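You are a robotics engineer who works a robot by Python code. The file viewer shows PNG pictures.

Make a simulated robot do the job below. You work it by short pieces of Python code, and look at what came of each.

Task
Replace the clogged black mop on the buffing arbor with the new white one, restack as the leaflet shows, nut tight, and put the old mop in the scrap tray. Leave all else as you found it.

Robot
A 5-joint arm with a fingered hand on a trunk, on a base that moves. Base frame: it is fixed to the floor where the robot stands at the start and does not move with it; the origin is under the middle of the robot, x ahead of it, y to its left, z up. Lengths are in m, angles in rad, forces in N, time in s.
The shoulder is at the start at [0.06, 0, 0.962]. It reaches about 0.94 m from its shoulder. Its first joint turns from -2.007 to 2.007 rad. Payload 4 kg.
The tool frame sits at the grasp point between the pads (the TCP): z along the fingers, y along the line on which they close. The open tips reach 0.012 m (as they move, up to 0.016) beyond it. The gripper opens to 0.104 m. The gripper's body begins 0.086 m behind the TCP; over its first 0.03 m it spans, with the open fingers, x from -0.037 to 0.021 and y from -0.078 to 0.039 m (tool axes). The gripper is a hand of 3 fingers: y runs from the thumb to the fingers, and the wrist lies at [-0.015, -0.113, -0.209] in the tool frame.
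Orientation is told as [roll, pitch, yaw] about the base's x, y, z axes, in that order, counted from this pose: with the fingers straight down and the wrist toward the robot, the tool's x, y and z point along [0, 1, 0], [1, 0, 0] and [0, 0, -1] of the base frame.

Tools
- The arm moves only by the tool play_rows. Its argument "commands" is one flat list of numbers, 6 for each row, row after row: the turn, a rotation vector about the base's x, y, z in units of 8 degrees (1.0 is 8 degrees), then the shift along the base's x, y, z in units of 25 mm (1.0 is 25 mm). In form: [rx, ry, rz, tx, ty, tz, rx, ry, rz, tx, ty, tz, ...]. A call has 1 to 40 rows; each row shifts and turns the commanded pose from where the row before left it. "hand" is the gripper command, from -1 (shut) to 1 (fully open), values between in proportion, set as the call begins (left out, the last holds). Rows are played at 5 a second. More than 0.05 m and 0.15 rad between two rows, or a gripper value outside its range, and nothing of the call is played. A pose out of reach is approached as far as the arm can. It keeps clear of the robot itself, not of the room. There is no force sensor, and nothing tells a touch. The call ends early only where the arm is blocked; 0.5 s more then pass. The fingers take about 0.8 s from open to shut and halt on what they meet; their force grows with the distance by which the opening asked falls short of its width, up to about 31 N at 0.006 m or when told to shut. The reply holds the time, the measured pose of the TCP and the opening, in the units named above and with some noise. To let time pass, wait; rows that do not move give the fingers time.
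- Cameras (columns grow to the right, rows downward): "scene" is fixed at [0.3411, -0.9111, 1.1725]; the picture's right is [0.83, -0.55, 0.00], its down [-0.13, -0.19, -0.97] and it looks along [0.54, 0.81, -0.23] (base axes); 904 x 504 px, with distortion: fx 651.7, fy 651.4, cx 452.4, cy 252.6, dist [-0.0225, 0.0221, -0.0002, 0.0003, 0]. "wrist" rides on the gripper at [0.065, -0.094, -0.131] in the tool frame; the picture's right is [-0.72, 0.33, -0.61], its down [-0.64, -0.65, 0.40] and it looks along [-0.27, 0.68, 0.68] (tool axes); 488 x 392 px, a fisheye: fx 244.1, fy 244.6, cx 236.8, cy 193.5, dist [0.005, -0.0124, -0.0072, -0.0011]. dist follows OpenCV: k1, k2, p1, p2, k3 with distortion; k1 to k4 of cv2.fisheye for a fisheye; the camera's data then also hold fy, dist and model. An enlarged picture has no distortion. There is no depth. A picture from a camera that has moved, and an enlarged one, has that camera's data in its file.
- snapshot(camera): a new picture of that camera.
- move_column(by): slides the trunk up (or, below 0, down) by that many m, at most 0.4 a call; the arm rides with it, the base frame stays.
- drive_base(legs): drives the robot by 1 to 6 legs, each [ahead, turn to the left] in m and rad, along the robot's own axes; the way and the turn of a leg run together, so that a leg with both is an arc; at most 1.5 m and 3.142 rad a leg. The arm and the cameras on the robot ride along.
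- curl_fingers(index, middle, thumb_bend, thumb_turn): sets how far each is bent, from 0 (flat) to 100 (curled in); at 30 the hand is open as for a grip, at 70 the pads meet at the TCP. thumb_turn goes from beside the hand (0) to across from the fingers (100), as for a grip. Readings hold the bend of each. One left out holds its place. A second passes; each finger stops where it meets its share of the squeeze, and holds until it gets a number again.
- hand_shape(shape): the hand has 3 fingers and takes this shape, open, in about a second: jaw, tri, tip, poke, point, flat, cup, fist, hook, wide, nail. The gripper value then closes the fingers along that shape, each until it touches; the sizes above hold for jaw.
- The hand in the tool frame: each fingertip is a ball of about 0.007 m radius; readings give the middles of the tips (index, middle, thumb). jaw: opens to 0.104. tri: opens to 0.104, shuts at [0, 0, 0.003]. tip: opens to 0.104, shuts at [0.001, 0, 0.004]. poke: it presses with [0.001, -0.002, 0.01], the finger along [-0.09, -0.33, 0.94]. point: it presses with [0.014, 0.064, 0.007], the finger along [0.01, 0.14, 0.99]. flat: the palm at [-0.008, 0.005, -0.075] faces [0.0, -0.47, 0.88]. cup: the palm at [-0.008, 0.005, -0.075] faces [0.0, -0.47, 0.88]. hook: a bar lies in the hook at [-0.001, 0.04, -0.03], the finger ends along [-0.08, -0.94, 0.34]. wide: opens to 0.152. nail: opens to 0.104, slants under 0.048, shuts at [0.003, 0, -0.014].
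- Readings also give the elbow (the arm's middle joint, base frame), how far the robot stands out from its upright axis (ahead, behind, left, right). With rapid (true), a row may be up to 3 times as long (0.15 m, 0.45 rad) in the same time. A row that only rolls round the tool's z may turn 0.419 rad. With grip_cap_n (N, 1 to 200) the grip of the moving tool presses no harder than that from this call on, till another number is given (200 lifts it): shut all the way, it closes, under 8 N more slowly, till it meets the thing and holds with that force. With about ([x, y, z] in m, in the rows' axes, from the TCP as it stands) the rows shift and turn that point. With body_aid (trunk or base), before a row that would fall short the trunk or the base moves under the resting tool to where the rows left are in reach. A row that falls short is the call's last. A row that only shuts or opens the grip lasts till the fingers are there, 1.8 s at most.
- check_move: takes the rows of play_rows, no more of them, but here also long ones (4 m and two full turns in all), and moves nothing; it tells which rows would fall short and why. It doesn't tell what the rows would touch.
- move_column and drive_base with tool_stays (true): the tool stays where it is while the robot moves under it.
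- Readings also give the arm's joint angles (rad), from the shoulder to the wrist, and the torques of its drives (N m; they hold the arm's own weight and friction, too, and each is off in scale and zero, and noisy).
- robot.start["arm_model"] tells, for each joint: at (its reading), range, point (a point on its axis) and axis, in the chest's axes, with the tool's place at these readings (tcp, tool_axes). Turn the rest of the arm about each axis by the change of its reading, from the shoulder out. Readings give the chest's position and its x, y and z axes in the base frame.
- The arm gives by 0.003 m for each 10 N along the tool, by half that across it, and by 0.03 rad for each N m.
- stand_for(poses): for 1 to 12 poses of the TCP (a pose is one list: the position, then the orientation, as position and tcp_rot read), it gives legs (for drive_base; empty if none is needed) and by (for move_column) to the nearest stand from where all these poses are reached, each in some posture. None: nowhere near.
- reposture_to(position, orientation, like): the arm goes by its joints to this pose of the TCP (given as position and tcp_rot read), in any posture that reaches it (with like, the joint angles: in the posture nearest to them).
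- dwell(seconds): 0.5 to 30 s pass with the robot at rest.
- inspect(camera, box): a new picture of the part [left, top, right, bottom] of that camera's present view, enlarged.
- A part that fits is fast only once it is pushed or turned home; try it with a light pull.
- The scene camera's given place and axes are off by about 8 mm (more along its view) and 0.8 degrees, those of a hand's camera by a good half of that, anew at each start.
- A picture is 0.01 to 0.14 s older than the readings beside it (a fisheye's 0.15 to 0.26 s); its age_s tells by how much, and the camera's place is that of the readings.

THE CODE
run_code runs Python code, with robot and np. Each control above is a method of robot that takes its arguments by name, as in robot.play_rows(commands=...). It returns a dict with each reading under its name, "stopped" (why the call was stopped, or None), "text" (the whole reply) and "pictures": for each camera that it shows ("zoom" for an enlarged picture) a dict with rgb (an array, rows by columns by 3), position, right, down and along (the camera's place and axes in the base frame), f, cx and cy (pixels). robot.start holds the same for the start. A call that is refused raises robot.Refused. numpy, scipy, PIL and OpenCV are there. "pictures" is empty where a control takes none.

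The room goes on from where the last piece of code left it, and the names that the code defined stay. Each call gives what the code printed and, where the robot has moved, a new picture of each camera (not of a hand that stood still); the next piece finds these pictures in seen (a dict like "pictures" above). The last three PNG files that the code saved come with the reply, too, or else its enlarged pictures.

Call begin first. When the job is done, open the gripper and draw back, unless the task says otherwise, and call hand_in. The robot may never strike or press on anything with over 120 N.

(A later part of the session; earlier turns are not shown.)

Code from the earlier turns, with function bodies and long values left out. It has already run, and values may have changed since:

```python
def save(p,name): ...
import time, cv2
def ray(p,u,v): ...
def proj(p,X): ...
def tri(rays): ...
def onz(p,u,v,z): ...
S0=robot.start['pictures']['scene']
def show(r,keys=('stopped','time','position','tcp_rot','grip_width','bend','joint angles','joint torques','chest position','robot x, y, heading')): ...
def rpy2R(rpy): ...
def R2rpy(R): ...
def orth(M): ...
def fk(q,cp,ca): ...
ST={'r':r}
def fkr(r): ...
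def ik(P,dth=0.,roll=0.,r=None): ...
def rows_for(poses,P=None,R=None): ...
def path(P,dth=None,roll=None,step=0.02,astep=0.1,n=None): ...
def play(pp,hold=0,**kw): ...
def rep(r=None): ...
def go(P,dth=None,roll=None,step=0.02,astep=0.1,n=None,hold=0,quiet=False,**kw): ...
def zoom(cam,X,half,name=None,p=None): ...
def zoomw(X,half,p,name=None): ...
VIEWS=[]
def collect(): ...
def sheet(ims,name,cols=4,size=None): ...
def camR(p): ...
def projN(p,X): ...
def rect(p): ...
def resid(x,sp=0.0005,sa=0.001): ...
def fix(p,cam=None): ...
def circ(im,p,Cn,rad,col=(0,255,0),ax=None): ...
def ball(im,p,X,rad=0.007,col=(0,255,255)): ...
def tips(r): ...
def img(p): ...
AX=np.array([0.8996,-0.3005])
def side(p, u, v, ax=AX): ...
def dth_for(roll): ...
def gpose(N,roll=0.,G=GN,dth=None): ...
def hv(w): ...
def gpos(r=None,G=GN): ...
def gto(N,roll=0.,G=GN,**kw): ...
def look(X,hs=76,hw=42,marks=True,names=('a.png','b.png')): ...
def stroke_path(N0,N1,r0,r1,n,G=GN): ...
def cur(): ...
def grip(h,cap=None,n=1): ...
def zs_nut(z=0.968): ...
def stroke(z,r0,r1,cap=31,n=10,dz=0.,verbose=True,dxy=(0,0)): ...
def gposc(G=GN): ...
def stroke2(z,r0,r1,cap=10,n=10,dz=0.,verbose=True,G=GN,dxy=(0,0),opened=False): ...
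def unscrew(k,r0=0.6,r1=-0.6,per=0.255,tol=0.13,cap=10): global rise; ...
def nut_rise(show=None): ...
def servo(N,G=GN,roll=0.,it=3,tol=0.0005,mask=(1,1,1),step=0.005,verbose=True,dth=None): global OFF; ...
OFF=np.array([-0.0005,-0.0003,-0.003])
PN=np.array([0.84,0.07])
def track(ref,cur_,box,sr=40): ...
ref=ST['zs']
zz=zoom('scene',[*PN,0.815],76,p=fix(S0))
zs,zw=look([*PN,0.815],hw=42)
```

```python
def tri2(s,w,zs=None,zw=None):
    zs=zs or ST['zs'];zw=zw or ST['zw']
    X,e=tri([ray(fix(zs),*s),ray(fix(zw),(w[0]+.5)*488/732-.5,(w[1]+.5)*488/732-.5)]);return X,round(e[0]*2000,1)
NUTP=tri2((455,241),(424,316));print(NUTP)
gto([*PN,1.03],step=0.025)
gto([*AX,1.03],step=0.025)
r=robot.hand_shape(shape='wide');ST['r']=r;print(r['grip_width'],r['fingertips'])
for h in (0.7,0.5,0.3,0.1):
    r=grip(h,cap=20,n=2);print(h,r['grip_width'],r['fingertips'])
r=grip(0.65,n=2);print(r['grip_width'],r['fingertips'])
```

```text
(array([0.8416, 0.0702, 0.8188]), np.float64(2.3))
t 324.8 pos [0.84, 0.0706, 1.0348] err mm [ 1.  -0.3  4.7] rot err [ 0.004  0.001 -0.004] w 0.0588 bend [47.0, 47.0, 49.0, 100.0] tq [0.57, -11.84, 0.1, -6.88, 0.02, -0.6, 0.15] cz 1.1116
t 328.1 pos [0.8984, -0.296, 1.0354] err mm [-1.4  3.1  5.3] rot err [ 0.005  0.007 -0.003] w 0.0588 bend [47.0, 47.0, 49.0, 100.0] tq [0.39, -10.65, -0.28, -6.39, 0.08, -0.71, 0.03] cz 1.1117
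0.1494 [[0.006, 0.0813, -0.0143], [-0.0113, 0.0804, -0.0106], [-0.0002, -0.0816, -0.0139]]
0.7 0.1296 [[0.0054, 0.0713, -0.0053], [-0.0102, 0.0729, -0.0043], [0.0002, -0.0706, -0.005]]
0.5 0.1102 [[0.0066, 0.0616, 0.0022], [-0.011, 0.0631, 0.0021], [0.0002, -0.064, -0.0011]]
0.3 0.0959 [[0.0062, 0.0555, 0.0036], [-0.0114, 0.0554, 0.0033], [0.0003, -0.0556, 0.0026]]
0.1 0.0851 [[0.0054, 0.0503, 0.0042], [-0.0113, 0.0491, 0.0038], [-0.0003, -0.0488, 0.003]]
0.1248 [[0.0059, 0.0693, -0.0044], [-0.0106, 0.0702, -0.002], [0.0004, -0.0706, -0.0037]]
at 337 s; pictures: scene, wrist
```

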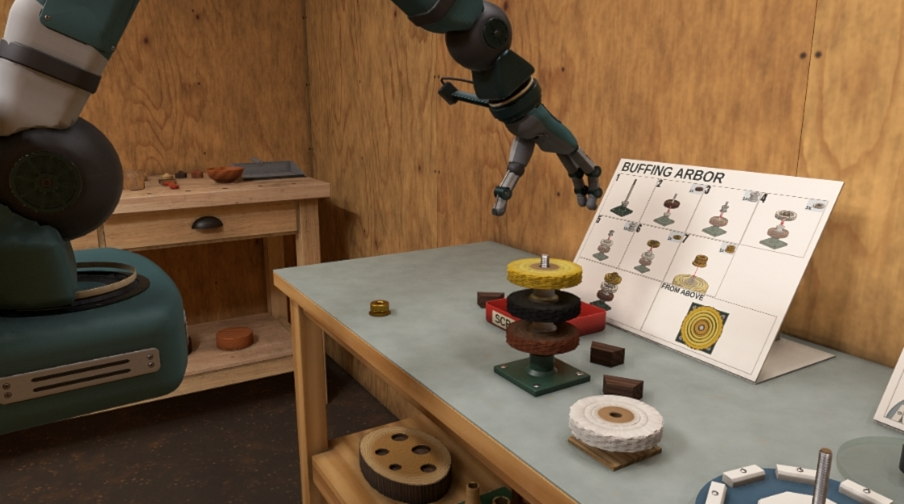

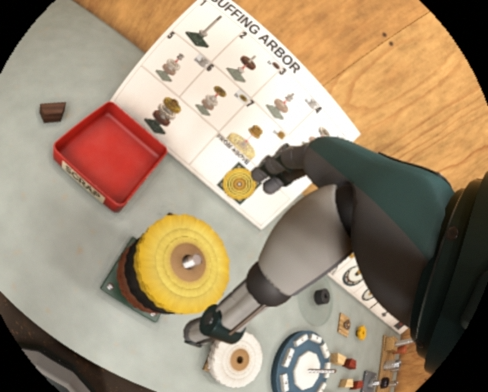

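```python
GM=np.array([-0.0013,0.0,0.003])
AX=np.array([0.9000,-0.3005])
ZY=0.9465
gto([*AX,0.97],G=GM,step=0.01)
servo([*AX,ZY],G=GM)
look([*AX,0.96],hs=85,hw=110);
```

```text
t 338.8 pos [0.9, -0.2994, 0.9748] err mm [-0.4  0.4  5.2] rot err [ 0.002  0.005 -0.001] w 0.1248 bend [25.0, 24.0, 0.0, 98.0] tq [-0.19, -10.62, 0.69, -6.19, 0.01, -0.62, 0.08] cz 1.1117
servo err [1.1 0.1 1.3] OFF [ 0.3 -0.6 -3.4]
servo err [-1.7  2.   0.1] OFF [-0.5 -0.7 -4.4]
servo err [ 0.1 -1.7  0. ] OFF [ 0.8 -2.2 -4.5]
at 343 s; pictures: scene, wrist, a.png, b.png
```

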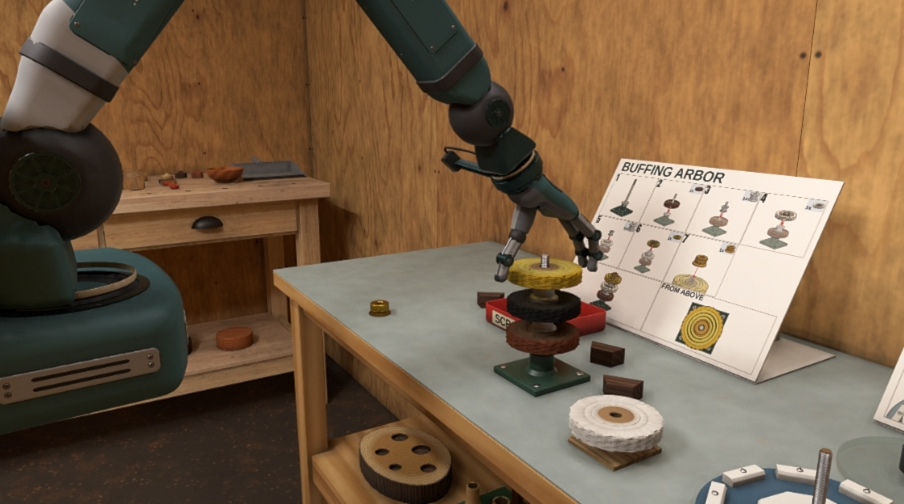

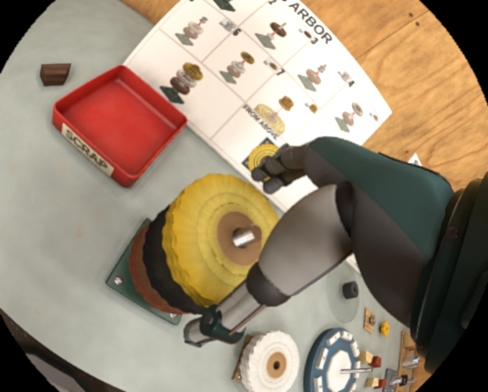

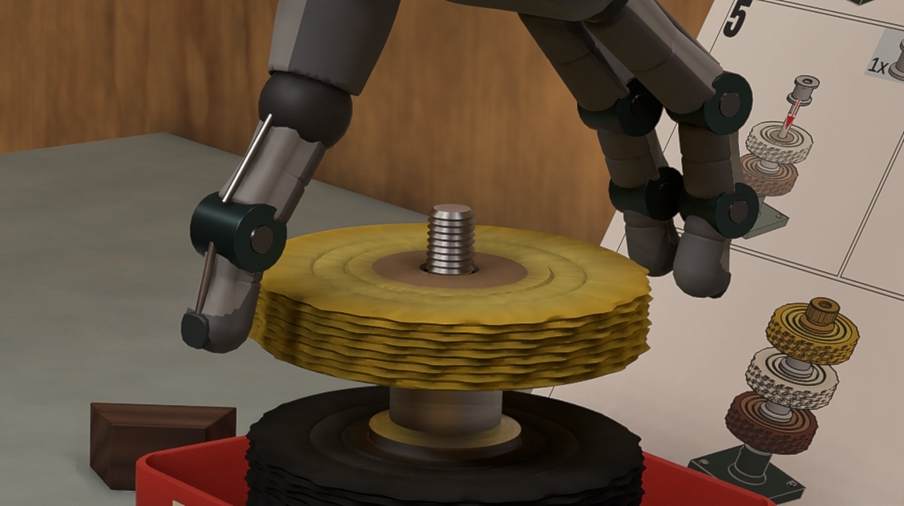

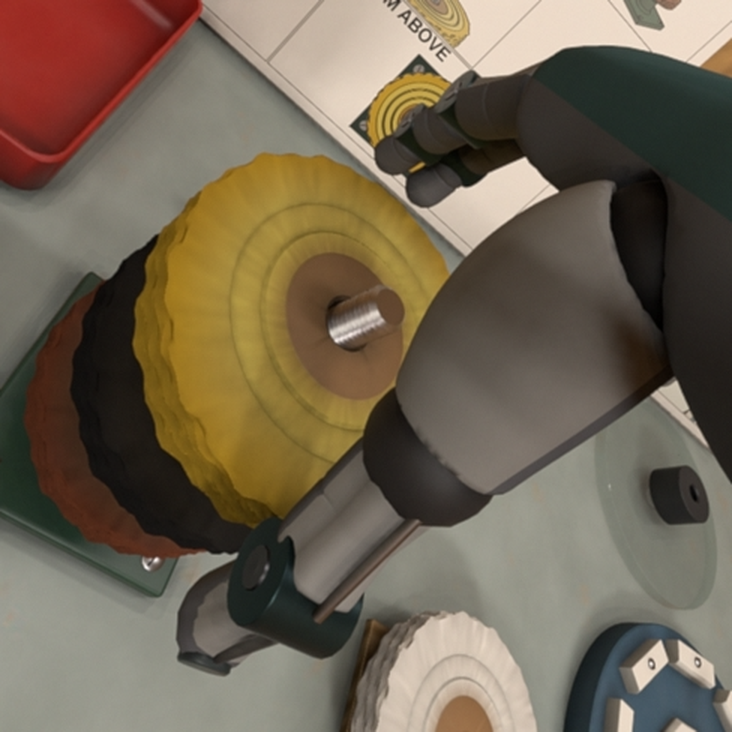

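```python
MT=np.mean([rpy2R(v['r']['tcp_rot']).T@(v['full']['position']-np.array(v['r']['position'])) for v in VIEWS],0)
def st(tag):
    r=ST['r'];print(tag,'cmd',np.round((gposc(GM)+OFF-[*AX,ZY])*1000,1),'read',np.round((gpos(r,GM)-[*AX,ZY])*1000,1),'q',r['joint angles'],'ch',r['chest position'],r['chest axes'][0],'tq',r['joint torques'][0])
for i in range(3):
    ST['r']=robot.dwell(seconds=1);st('dwell')
for dy in (0.5,1,1.5,2,2.5,2,1.5,1,0.5,0):
    gto([AX[0],AX[1]+dy/1000,ZY],G=GM,quiet=True);st('step');ST['r']=robot.dwell(seconds=1);st('   dwell')
```

```text
dwell cmd [ 0.8 -2.2 -4.5] read [ 0.1 -1.8  0.1] q [0.105, 0.433, 0.0, 1.997, 0.0, 0.072, 0.002] ch [0.2921, -0.2762, 1.1117] [0.9996, 0.0295, 0.0] tq -0.09
dwell cmd [ 0.8 -2.2 -4.5] read [ 0.1 -1.8  0.1] q [0.105, 0.433, 0.0, 1.997, 0.0, 0.072, 0.002] ch [0.2921, -0.2762, 1.1117] [0.9996, 0.0295, 0.0] tq 0.02
dwell cmd [ 0.8 -2.2 -4.5] read [ 0.1 -1.8  0.1] q [0.105, 0.433, 0.0, 1.997, 0.0, 0.072, 0.002] ch [0.2921, -0.2762, 1.1117] [0.9996, 0.0295, 0.0] tq -0.28
step cmd [ 0.8 -1.7 -4.5] read [ 0.1 -1.7  0.1] q [0.105, 0.433, 0.0, 1.997, 0.0, 0.072, 0.002] ch [0.2921, -0.2762, 1.1117] [0.9996, 0.0295, 0.0] tq 0.36
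   dwell cmd [ 0.8 -1.7 -4.5] read [ 0.1 -1.7  0.1] q [0.105, 0.433, 0.0, 1.997, 0.0, 0.072, 0.002] ch [0.2921, -0.2762, 1.1117] [0.9996, 0.0295, 0.0] tq -0.05
step cmd [ 0.8 -1.2 -4.5] read [-0.7 -0.1 -0.6] q [0.105, 0.433, 0.0, 1.997, 0.0, 0.072, 0.002] ch [0.2921, -0.2762, 1.1117] [0.9996, 0.0294, 0.0] tq 0.93
   dwell cmd [ 0.8 -1.2 -4.5] read [-0.6 -0.3 -0.7] q [0.105, 0.433, 0.0, 1.997, 0.0, 0.072, 0.002] ch [0.2921, -0.2762, 1.1117] [0.9996, 0.0295, 0.0] tq 0.07
step cmd [ 0.8 -0.7 -4.5] read [-0.2 -0.2  1.7] q [0.103, 0.433, 0.0, 1.995, 0.0, 0.075, 0.003] ch [0.2921, -0.2762, 1.1117] [0.9996, 0.0295, 0.0] tq -0.21
   dwell cmd [ 0.8 -0.7 -4.5] read [-0.2 -0.2  1.6] q [0.103, 0.433, 0.0, 1.995, 0.0, 0.075, 0.003] ch [0.2921, -0.2762, 1.1117] [0.9996, 0.0295, 0.0] tq 0.34
step cmd [ 0.8 -0.2 -4.5] read [-0.   0.8  1.8] q [0.101, 0.431, 0.0, 1.998, 0.0, 0.073, 0.005] ch [0.2921, -0.2762, 1.1117] [0.9996, 0.0295, 0.0] tq 0.15
   dwell cmd [ 0.8 -0.2 -4.5] read [0.1 0.9 1.8] q [0.101, 0.431, 0.0, 1.998, 0.0, 0.073, 0.005] ch [0.2921, -0.2762, 1.1117] [0.9996, 0.0295, 0.0] tq 0.23
step cmd [ 0.8  0.3 -4.5] read [-0.   0.9  1.8] q [0.101, 0.431, 0.0, 1.998, 0.0, 0.073, 0.005] ch [0.2921, -0.2762, 1.1117] [0.9996, 0.0295, 0.0] tq -0.03
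   dwell cmd [ 0.8  0.3 -4.5] read [0.1 0.9 1.8] q [0.101, 0.431, 0.0, 1.998, 0.0, 0.073, 0.005] ch [0.2921, -0.2762, 1.1117] [0.9996, 0.0295, 0.0] tq 0.49
step cmd [ 0.8 -0.2 -4.5] read [ 0.4 -1.   0.5] q [0.103, 0.433, 0.0, 1.997, 0.0, 0.073, 0.003] ch [0.2921, -0.2763, 1.1117] [0.9996, 0.0294, 0.0] tq 0.17
   dwell cmd [ 0.8 -0.2 -4.5] read [ 0.4 -1.1  0.5] q [0.103, 0.433, 0.0, 1.997, 0.0, 0.073, 0.003] ch [0.2921, -0.2762, 1.1117] [0.9996, 0.0295, 0.0] tq 0.13
step cmd [ 0.8 -0.7 -4.5] read [-0.6 -0.7  0.4] q [0.105, 0.431, 0.0, 1.998, 0.0, 0.072, 0.002] ch [0.2921, -0.2763, 1.1117] [0.9996, 0.0294, 0.0] tq -0.01
   dwell cmd [ 0.8 -0.7 -4.5] read [-0.6 -0.8  0.4] q [0.105, 0.431, 0.0, 1.998, 0.0, 0.072, 0.002] ch [0.2921, -0.2762, 1.1117] [0.9996, 0.0295, 0.0] tq -0.07
step cmd [ 0.8 -1.2 -4.5] read [-0.  -3.5  0.2] q [0.106, 0.433, 0.0, 1.995, 0.0, 0.073, 0.0] ch [0.2921, -0.2763, 1.1117] [0.9996, 0.0294, 0.0] tq -0.09
   dwell cmd [ 0.8 -1.2 -4.5] read [-0.  -3.5  0.3] q [0.106, 0.433, 0.0, 1.995, 0.0, 0.073, 0.0] ch [0.2921, -0.2762, 1.1117] [0.9996, 0.0295, 0.0] tq -0.13
step cmd [ 0.8 -1.7 -4.5] read [-0.1 -3.5  0.3] q [0.106, 0.433, 0.0, 1.995, 0.0, 0.073, 0.0] ch [0.2921, -0.2762, 1.1117] [0.9996, 0.0295, 0.0] tq 0.54
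   dwell cmd [ 0.8 -1.7 -4.5] read [-0.  -3.5  0.3] q [0.106, 0.433, 0.0, 1.995, 0.0, 0.073, 0.0] ch [0.2921, -0.2762, 1.1117] [0.9996, 0.0295, 0.0] tq 0.37
step cmd [ 0.8 -2.2 -4.5] read [-0.1 -3.5  0.3] q [0.106, 0.433, 0.0, 1.995, 0.0, 0.073, 0.0] ch [0.2921, -0.2762, 1.1117] [0.9996, 0.0295, 0.0] tq 0.21
   dwell cmd [ 0.8 -2.2 -4.5] read [-0.  -3.5  0.3] q [0.106, 0.433, 0.0, 1.995, 0.0, 0.073, 0.0] ch [0.2921, -0.2762, 1.1117] [0.9996, 0.0295, 0.0] tq 0.56
at 360 s; pictures: scene, wrist
```

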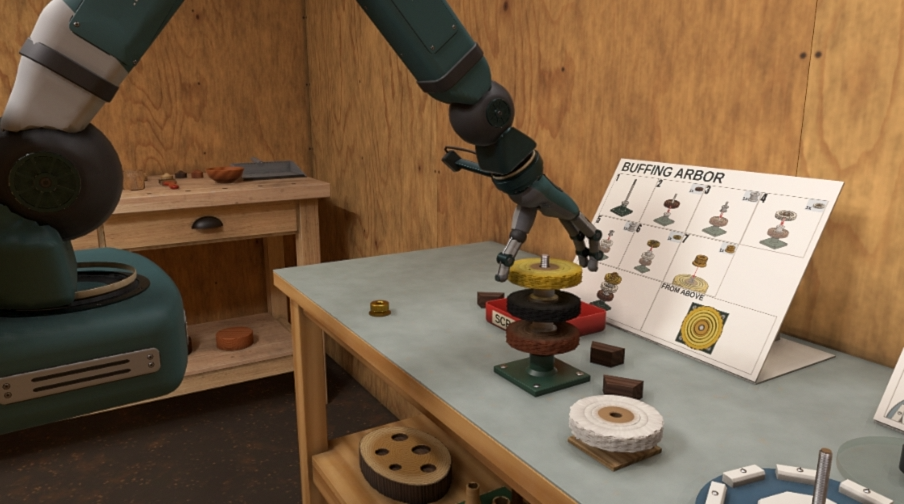

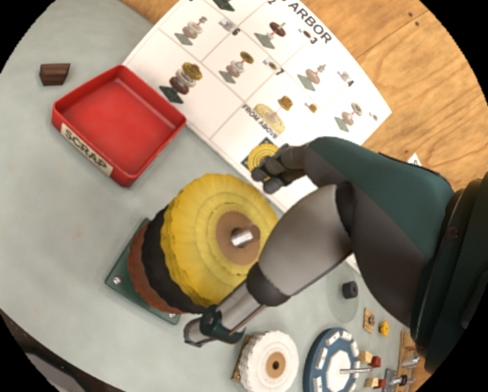

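```python
OFF=np.array([0.0008,-0.0005,-0.0048])
gto([*AX,ZY],G=GM)
r=grip(-1,cap=10,n=3);rep();print(r['fingertips']);print(np.round((tips(r)-[*AX,ZY])*1000,1))
look([*AX,0.96],hs=85,hw=110);
```

```text
t 360.7 pos [0.8993, -0.3001, 0.949] err mm [-1.6 -0.4  4.3] rot err [ 0.001  0.005 -0.003] w 0.1248 bend [25.0, 24.0, 0.0, 98.0] tq [0.44, -11.94, -0.1, -5.49, -0.01, -0.61, 0.1] cz 1.1117
t 362.6 pos [0.8994, -0.299, 0.9506] err mm [-1.5  0.7  5.9] rot err [ 0.001  0.005 -0.003] w 0.0926 bend [32.0, 35.0, 35.0, 97.0] tq [0.02, -11.06, 0.32, -6.59, -0.04, -0.99, 0.2] cz 1.1117
[[0.0058, 0.0559, 0.0028], [-0.0106, 0.0535, 0.0036], [0.0002, -0.0559, 0.0019]]
[[ 55.6   3.    1. ]
 [ 51.9 -13.1   0.2]
 [-56.3   5.9   2.5]]
at 363 s; pictures: scene, wrist, a.png, b.png
```

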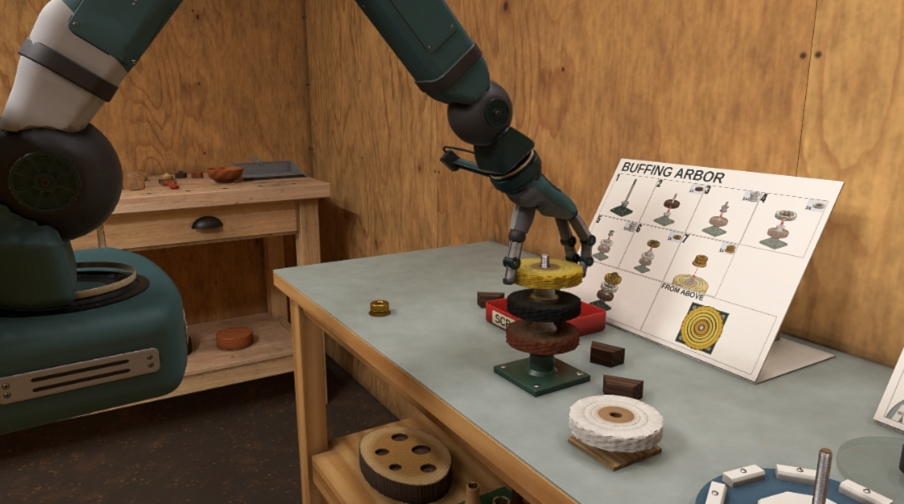

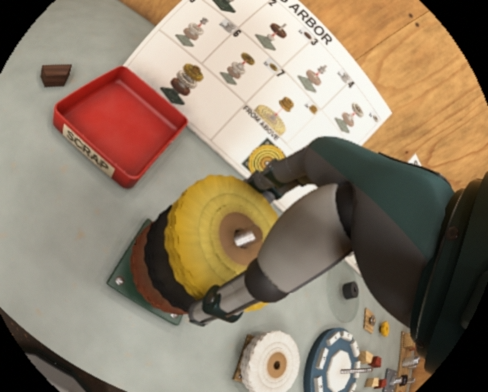

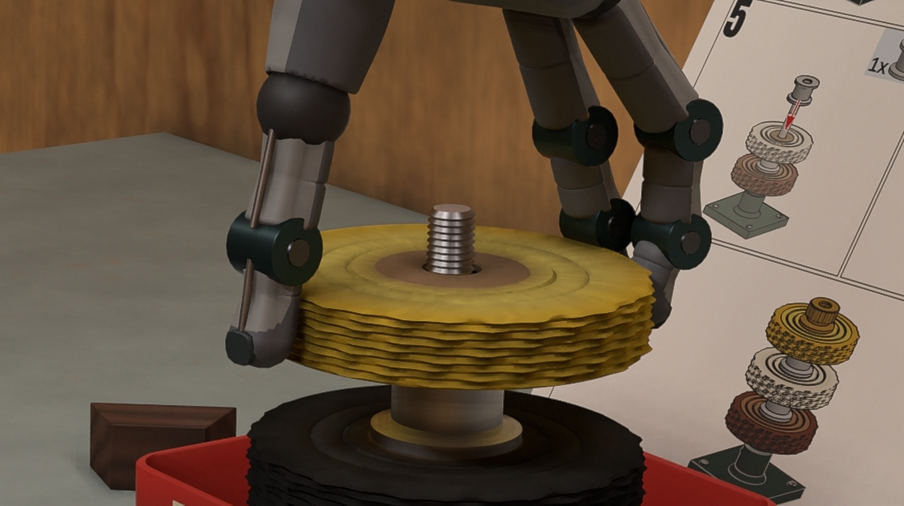

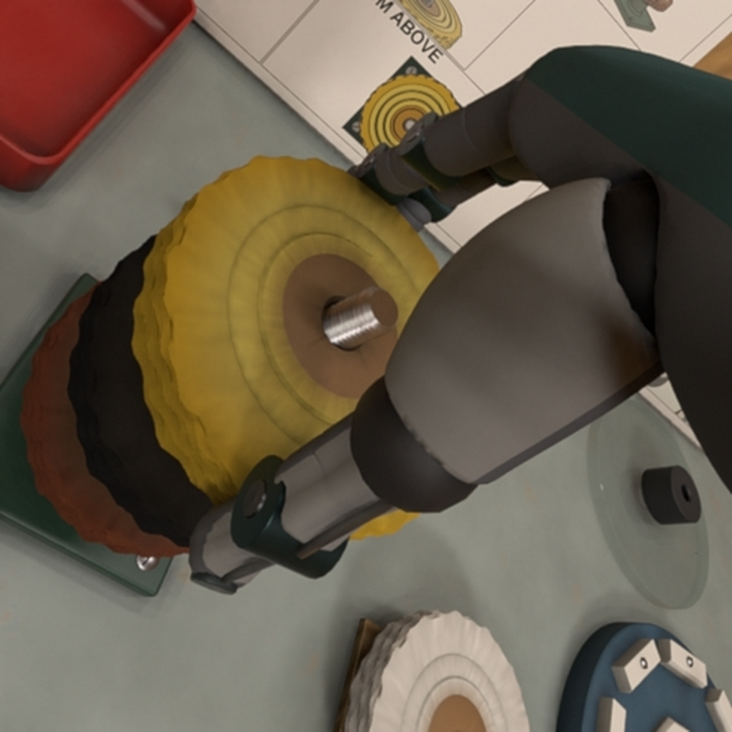

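```python
ims=[]
for dz in (0.008,0.02):
    r=gto([*AX,ZY+dz],G=GM,step=0.002);ims.append(zoom('scene',[*AX,0.96],85,p=fix(S0)))
sheet(ims,'c.png',cols=2,size=(904,506))
```

```text
t 364.0 pos [0.8992, -0.2995, 0.9566] err mm [-1.7  0.2  3.9] rot err [ 0.001  0.005 -0.003] w 0.0926 bend [32.0, 35.0, 35.0, 98.0] tq [-1.39, -13.37, 0.07, -8.72, 0.09, -1.73, 0.09] cz 1.1116
t 365.8 pos [0.9007, -0.3004, 0.9669] err mm [-0.2 -0.7  2.2] rot err [-0.001  0.005 -0.003] w 0.0943 bend [32.0, 35.0, 35.0, 97.0] tq [1.22, -12.53, 0.66, -8.36, 0.06, -1.5, 0.18] cz 1.1117
at 366 s; pictures: scene, wrist, c.png
```

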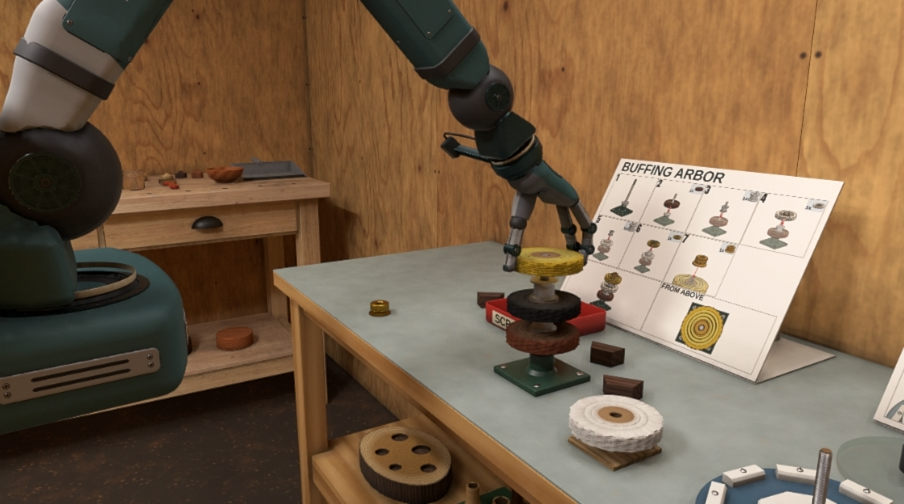

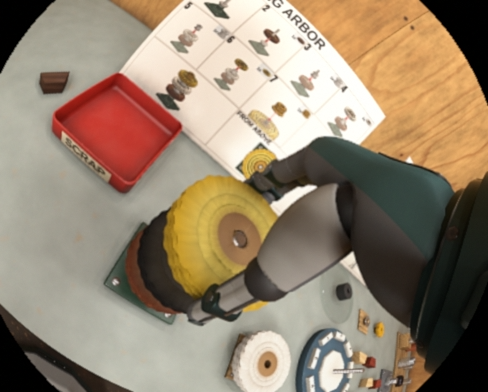

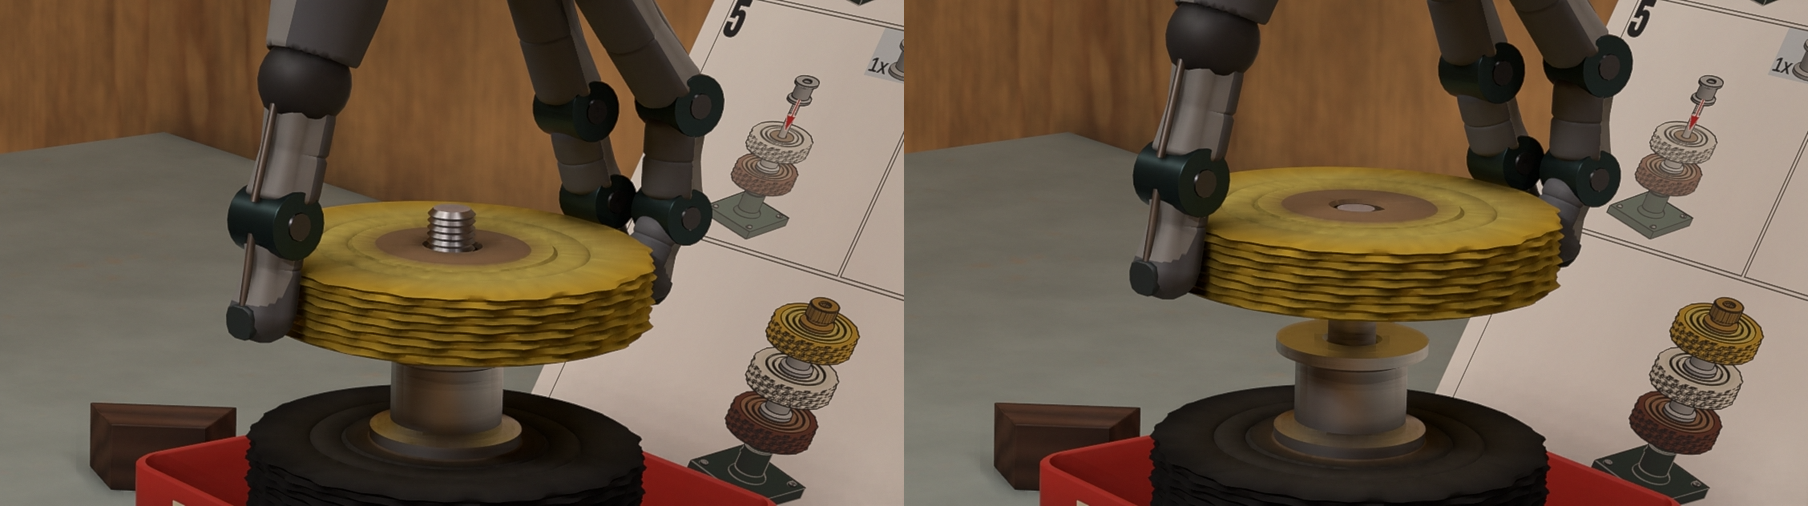

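```python
r=gto([*AX,ZY+0.044],G=GM,step=0.003)
r=gto([*AX,ZY+0.06],G=GM,step=0.006);print(r['fingertips'])
look([*AX,0.985],hs=85,hw=70);print(gpos(G=GM))
```

```text
t 367.7 pos [0.9005, -0.3015, 0.9929] err mm [-0.4 -1.8  4.2] rot err [-0.001  0.005 -0.003] w 0.0946 bend [31.0, 35.0, 35.0, 98.0] tq [0.52, -10.96, -0.12, -6.6, 0.07, -0.62, 0.08] cz 1.1117
t 368.7 pos [0.9017, -0.3002, 1.0084] err mm [ 0.8 -0.5  3.7] rot err [ 0.001  0.005 -0.003] w 0.0946 bend [31.0, 35.0, 35.0, 98.0] tq [0.32, -11.52, 0.17, -6.36, 0.19, -0.62, 0.09] cz 1.1117
[[0.0058, 0.0573, 0.0026], [-0.0115, 0.0528, 0.0037], [0.0001, -0.0568, 0.002]]
[ 0.9016 -0.3015  1.0054]
at 369 s; pictures: scene, wrist, a.png, b.png
```

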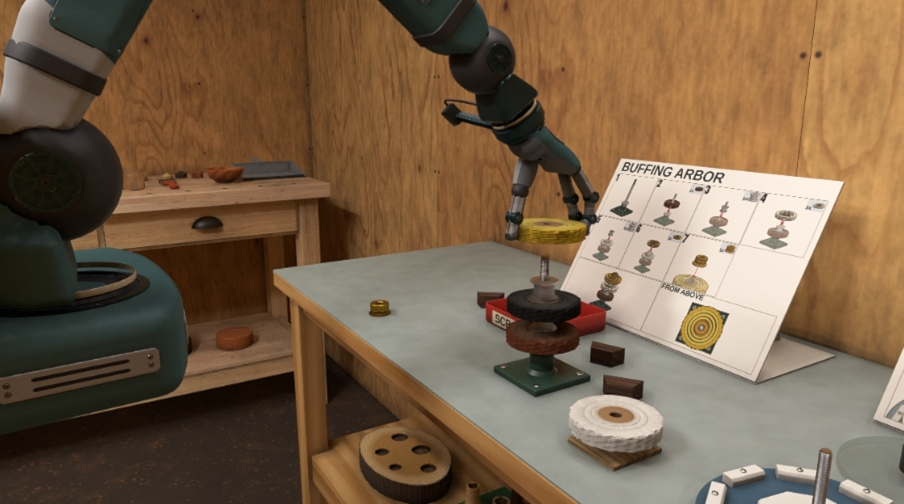

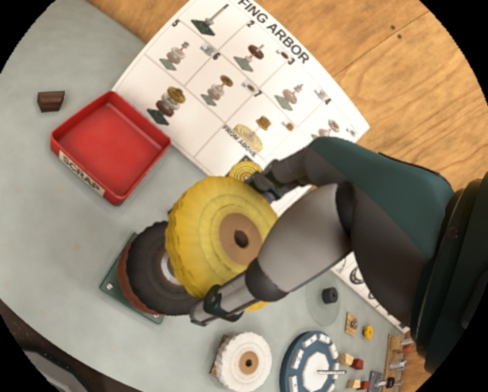

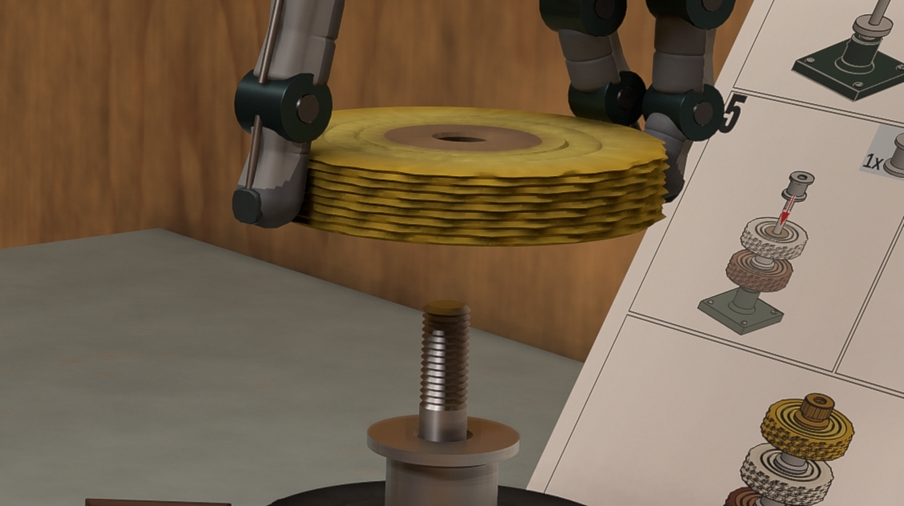

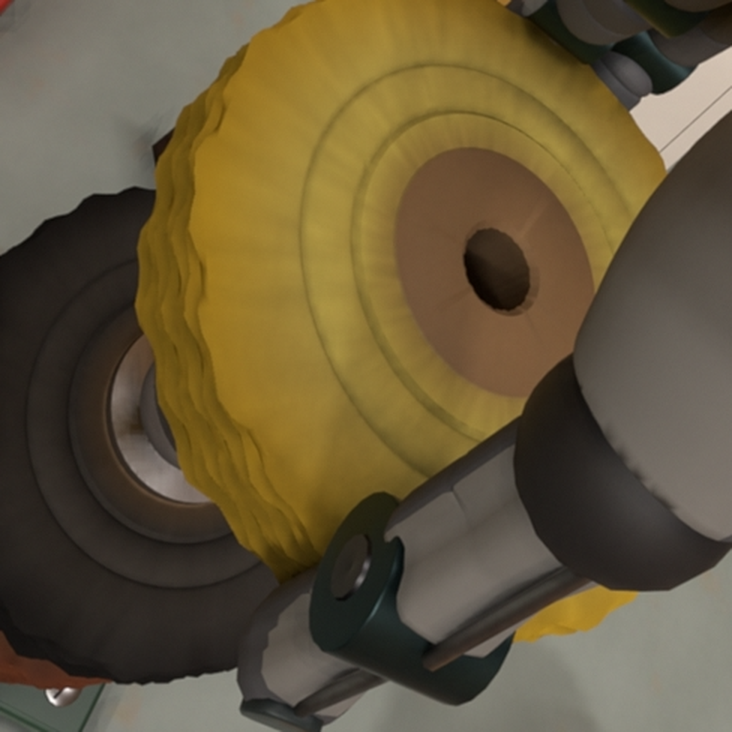

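```python
X,e=tri2((461,135),(501,266));print(X,e,rpy2R(ST['r']['tcp_rot']).T@(X-ST['r']['position']))
PY=np.array([0.855,-0.125])
gto([*PY,1.005],G=GM,step=0.015)
gto([*PY,0.84],G=GM,step=0.015)
gto([*PY,0.818],G=GM,step=0.005)
zs,zw=look([*PY,0.82],hs=76,hw=70);print(gpos(G=GM))
```

```text
[ 0.9025 -0.3004  1.0146] 0.1 [-0.0001  0.0008 -0.0062]
t 371.8 pos [0.8551, -0.1229, 1.0073] err mm [-0.4  1.3  4.1] rot err [ 0.002  0.004 -0.005] w 0.0928 bend [32.0, 35.0, 36.0, 98.0] tq [-0.28, -9.6, 0.26, -6.62, 0.02, -0.71, 0.12] cz 1.1117
t 374.4 pos [0.8567, -0.1248, 0.8439] err mm [ 1.2 -0.6  5.7] rot err [ 0.002  0.003 -0.006] w 0.0927 bend [32.0, 34.0, 38.0, 98.0] tq [0.77, -13.4, -0.37, -4.57, 0.15, -0.8, 0.12] cz 1.1117
t 375.7 pos [0.8557, -0.124, 0.8206] err mm [0.2 0.2 4.4] rot err [ 0.002  0.004 -0.006] w 0.0927 bend [33.0, 35.0, 35.0, 97.0] tq [0.95, -13.01, 0.55, -4.11, 0.06, -0.68, 0.1] cz 1.1117
[ 0.856  -0.1253  0.8176]
at 376 s; pictures: scene, wrist, a.png, b.png
```

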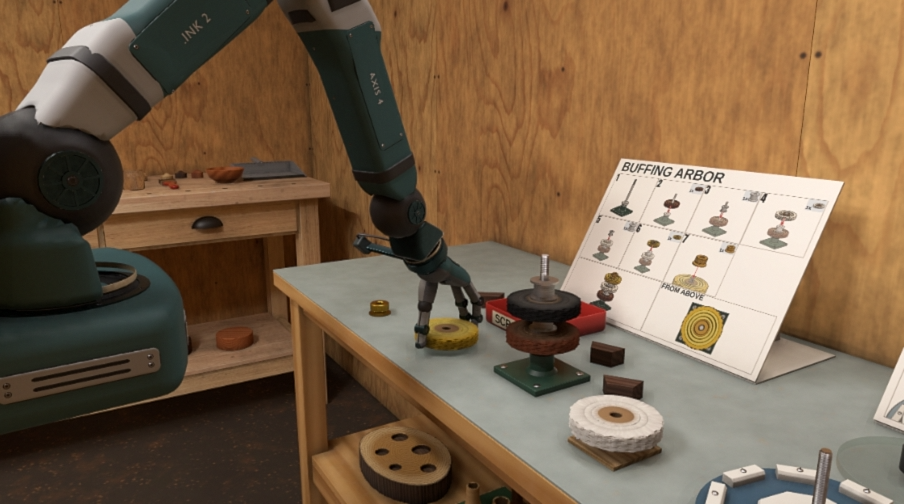

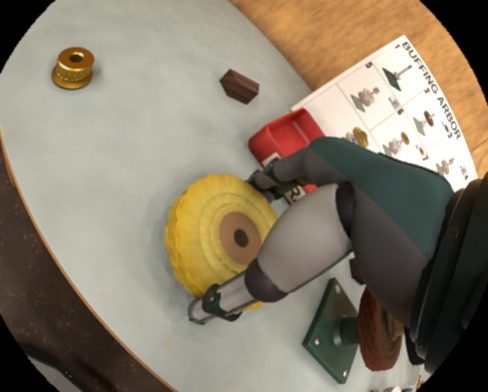

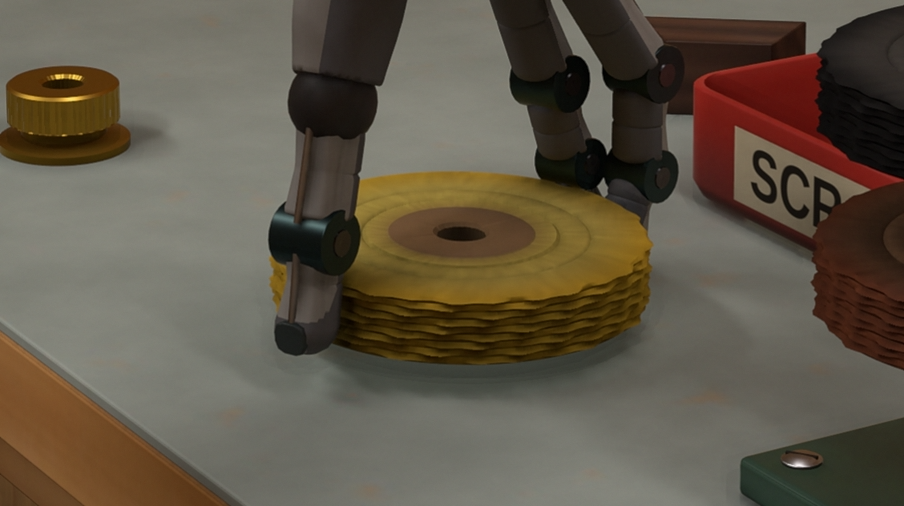

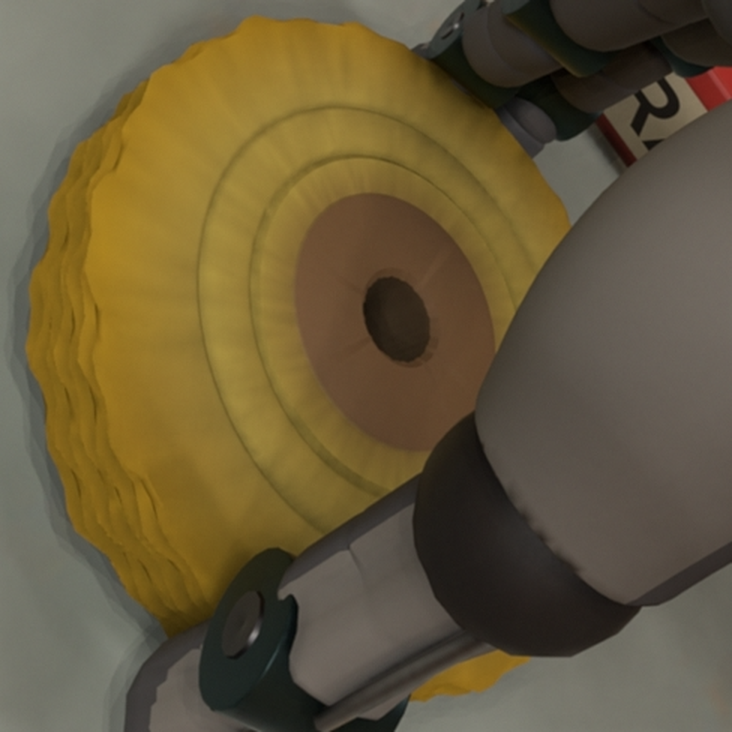

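```python
print(tri2((461,231),(401,317)))
ref=ST['zs']
for z in (0.813,0.811,0.8095):
    gto([*PY,z],G=GM,step=0.002,quiet=True);zz=zoom('scene',[*PY,0.82],76,'c.png',p=fix(S0));print(z,gpos(G=GM),track(ref,zz,(385,200,545,262)),ST['r']['joint torques'])
```

```text
(array([ 0.8573, -0.125 ,  0.8259]), np.float64(0.4))
0.813 [ 0.8557 -0.1252  0.8123] (-4, 15, 0.99) [0.36, -13.23, -0.39, -3.71, 0.06, -0.65, 0.13]
0.811 [ 0.8562 -0.1251  0.8112] (1, 24, 0.97) [-0.47, -12.72, 0.47, -4.27, 0.06, -0.73, 0.12]
0.8095 [ 0.8558 -0.126   0.8082] (1, 30, 0.97) [-0.25, -12.86, 0.05, -3.87, 0.08, -0.7, 0.12]
at 378 s; pictures: scene, wrist, c.png
```

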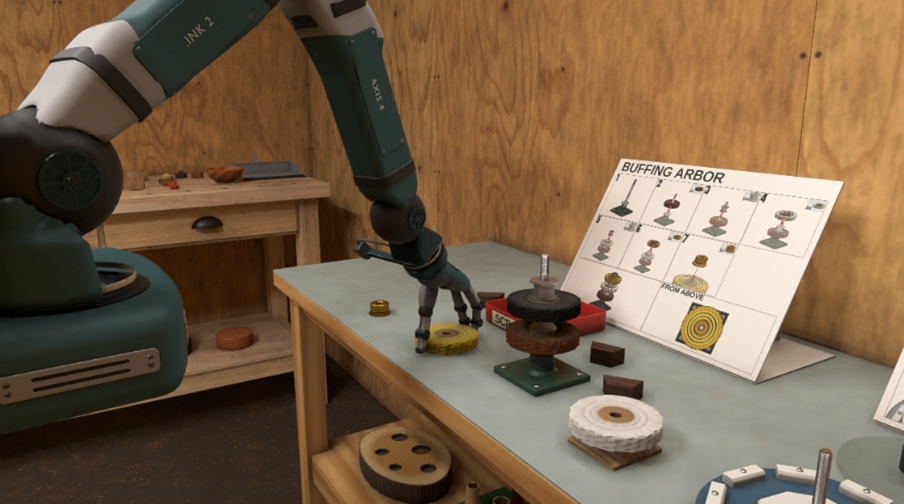

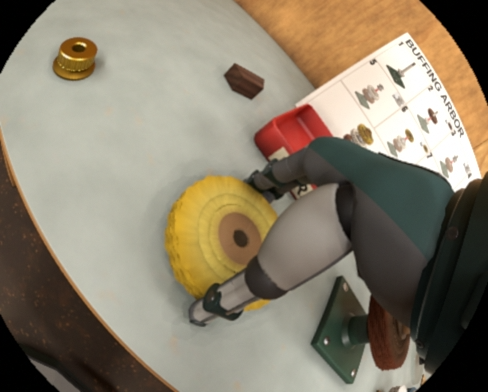

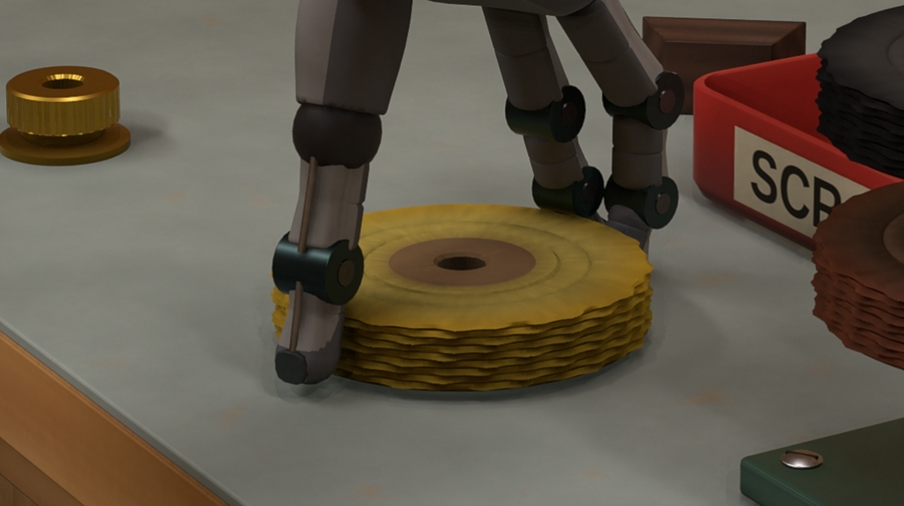

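```python
grip(0.65,n=3)
zz=zoom('scene',[*PY,0.82],76,p=fix(S0));print(track(ref,zz,(385,200,545,262)))
gto([*PY,0.86],G=GM,step=0.01)
zs,zw=look([*PY,0.82],hs=76,hw=60)
```

```text
(-4, 37, 0.97)
t 380.9 pos [0.8544, -0.1239, 0.8617] err mm [-1.1  0.3  3.5] rot err [ 0.002  0.004 -0.006] w 0.1258 bend [24.0, 24.0, 0.0, 100.0] tq [-0.1, -12.28, 0.23, -4.43, 0.07, -0.63, 0.07] cz 1.1117
at 381 s; pictures: scene, wrist, a.png, b.png
```

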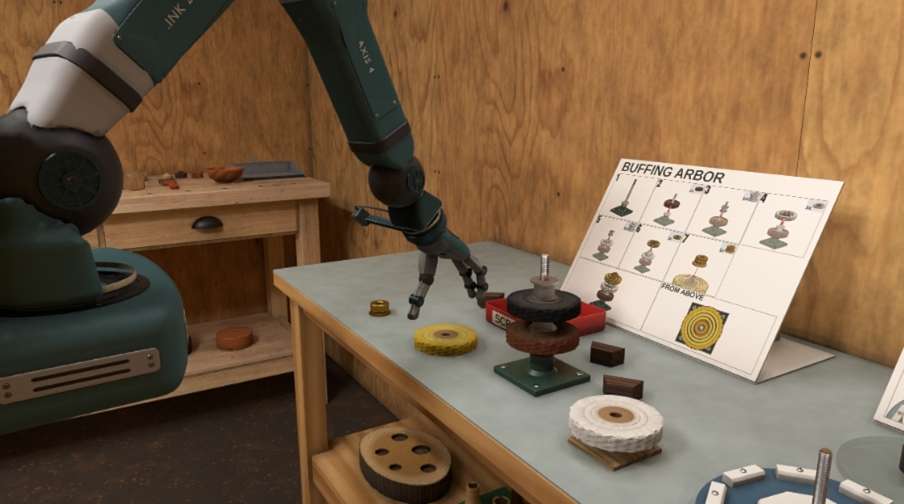

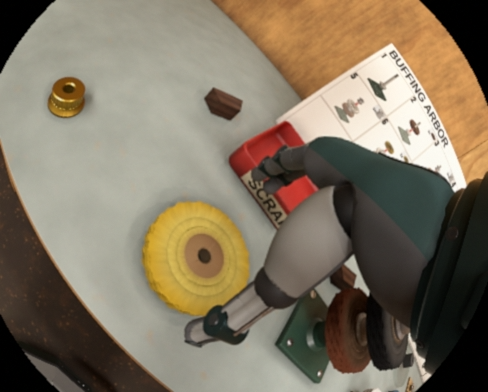

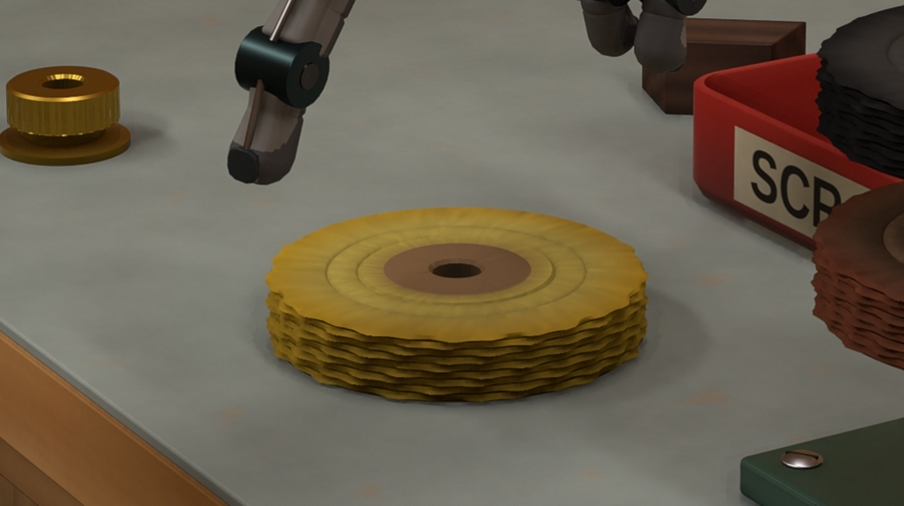

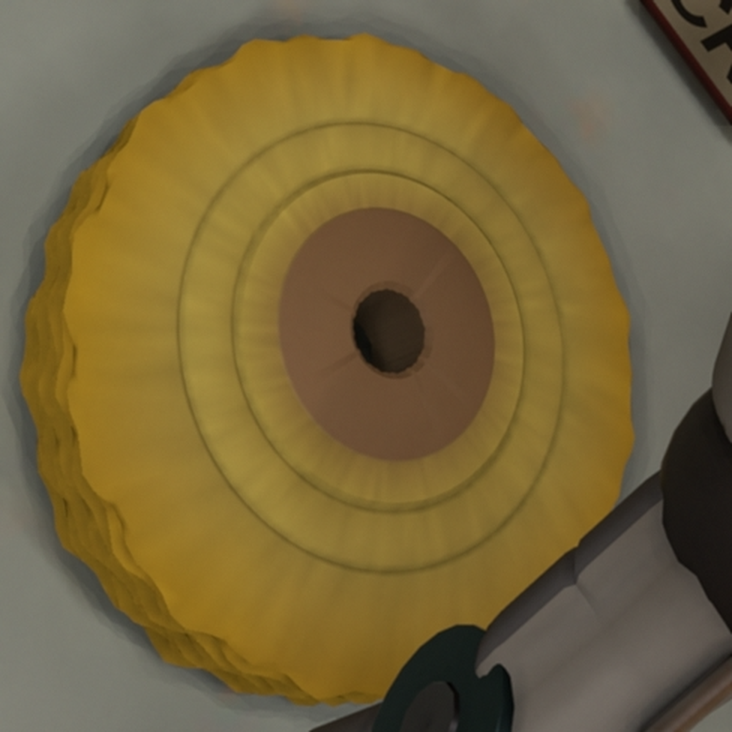

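```python
YP=tri2((457,268),(391,330));print(YP)
gto([*PY,1.03],G=GM,step=0.025)
r=robot.hand_shape(shape='jaw');ST['r']=r
GS=np.array([-0.002,0.001,0.0035])
gto([*AX,1.02],G=GS,step=0.02,hand=hv(0.058))
gto([*AX,0.95],G=GS,step=0.01)
ZS=0.9265
gto([*AX,ZS],G=GS,step=0.005);print(gpos(G=GS))
look([*AX,0.945],hs=85,hw=70);
```

```text
(array([ 0.8559, -0.126 ,  0.8165]), np.float64(1.5))
t 382.8 pos [0.8547, -0.1248, 1.0314] err mm [-0.8 -0.6  3.2] rot err [ 0.002  0.003 -0.006] w 0.1258 bend [24.0, 24.0, 0.0, 100.0] tq [-0.44, -8.75, 0.12, -7.2, -0.01, -0.66, 0.09] cz 1.1116
t 386.3 pos [0.8987, -0.2974, 1.0232] err mm [-1.2  1.5  4.5] rot err [ 0.006  0.009 -0.005] w 0.0577 bend [48.0, 48.0, 48.0, 100.0] tq [0.63, -10.89, 0.02, -6.66, 0.01, -0.66, 0.06] cz 1.1117
t 388.1 pos [0.9006, -0.2972, 0.9528] err mm [0.7 1.7 4.1] rot err [ 0.004  0.008 -0.005] w 0.0577 bend [48.0, 48.0, 48.0, 100.0] tq [0.19, -11.18, 0.4, -5.83, 0.03, -0.72, 0.06] cz 1.1117
t 389.4 pos [0.9001, -0.301, 0.9309] err mm [ 0.2 -2.1  5.7] rot err [ 0.002  0.007 -0.007] w 0.0577 bend [48.0, 48.0, 48.0, 100.0] tq [-0.21, -11.45, -0.34, -5.24, 0.05, -0.67, 0.13] cz 1.1117
[ 0.9009 -0.3031  0.9274]
at 389 s; pictures: scene, wrist, a.png, b.png
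```

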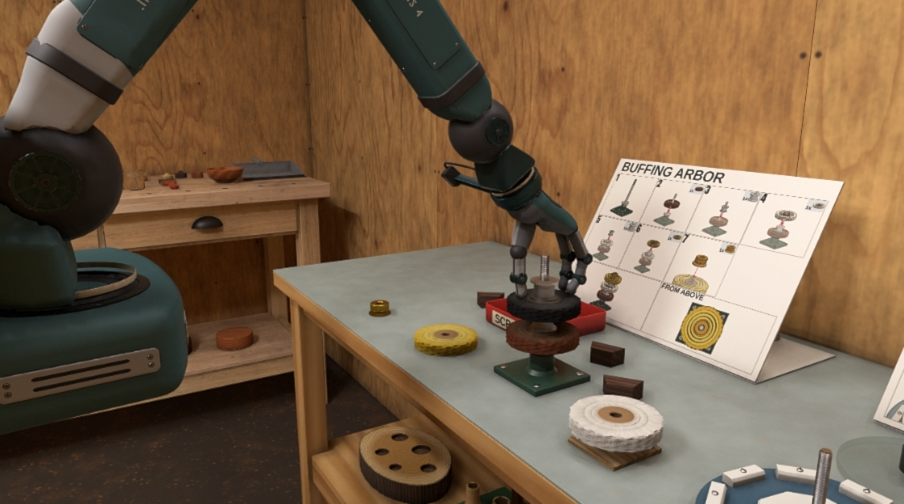

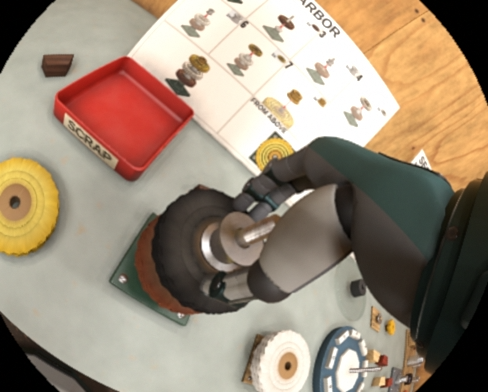

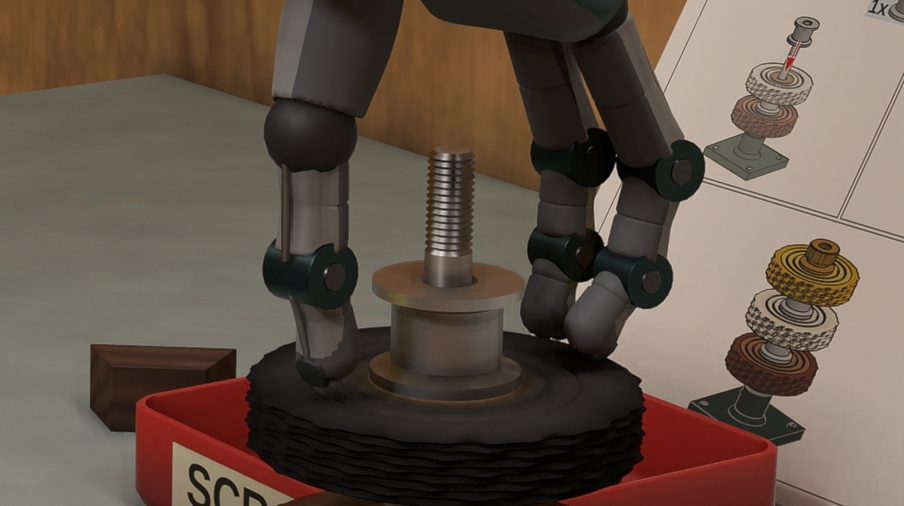

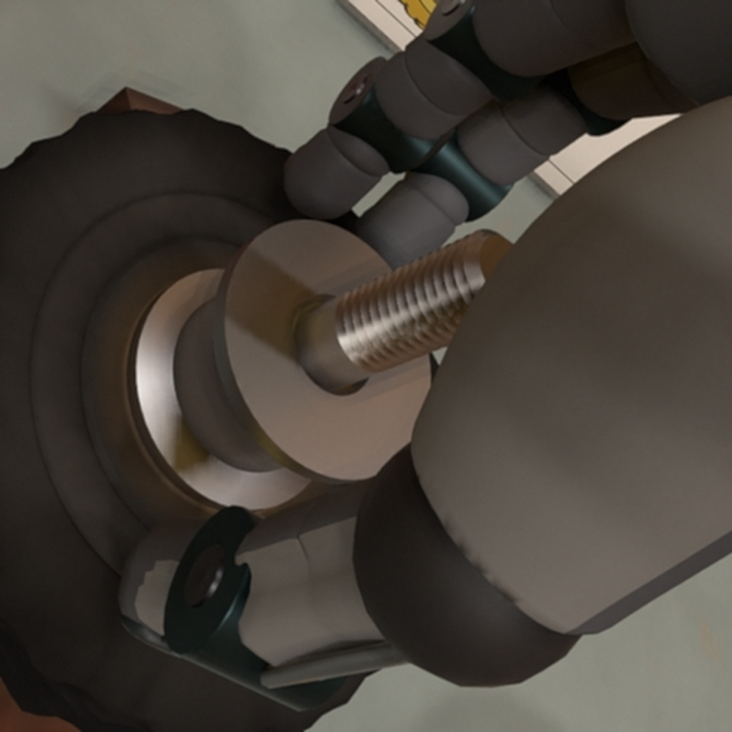

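```python
r=grip(-1,cap=6,n=3);rep();print(r['fingertips']);print(np.round((tips(r)-[*AX,ZS])*1000,1))
i1=zoom('scene',[*AX,0.945],85,p=fix(S0))
r=gto([*AX,ZS+0.012],G=GS,step=0.002);print(r['fingertips'])
save(i1,'c.png')
look([*AX,0.945],hs=85,hw=70);
```

```text
t 391.3 pos [0.9005, -0.3009, 0.931] err mm [ 0.6 -2.   5.8] rot err [ 0.002  0.007 -0.007] w 0.0231 bend [63.0, 62.0, 59.0, 100.0] tq [-0.26, -11.14, -0.21, -4.94, 0.12, -0.38, 0.02] cz 1.1116
[[0.0058, 0.016, 0.0043], [-0.0107, 0.017, 0.0047], [0.0, -0.0219, 0.0024]]
[[ 16.9   4.1   0.1]
 [ 16.6 -12.4  -0.3]
 [-21.3   1.3   2.3]]
t 393.0 pos [0.8994, -0.2997, 0.9413] err mm [-0.5 -0.8  4.1] rot err [ 0.004  0.007 -0.007] w 0.0226 bend [62.0, 64.0, 59.0, 100.0] tq [-0.43, -11.58, 0.19, -4.38, 0.03, -0.26, 0.11] cz 1.1117
[[0.0063, 0.0161, 0.0053], [-0.0103, 0.0163, 0.003], [0.0, -0.0219, 0.0024]]
at 393 s; pictures: scene, wrist, c.png, a.png, b.png
```

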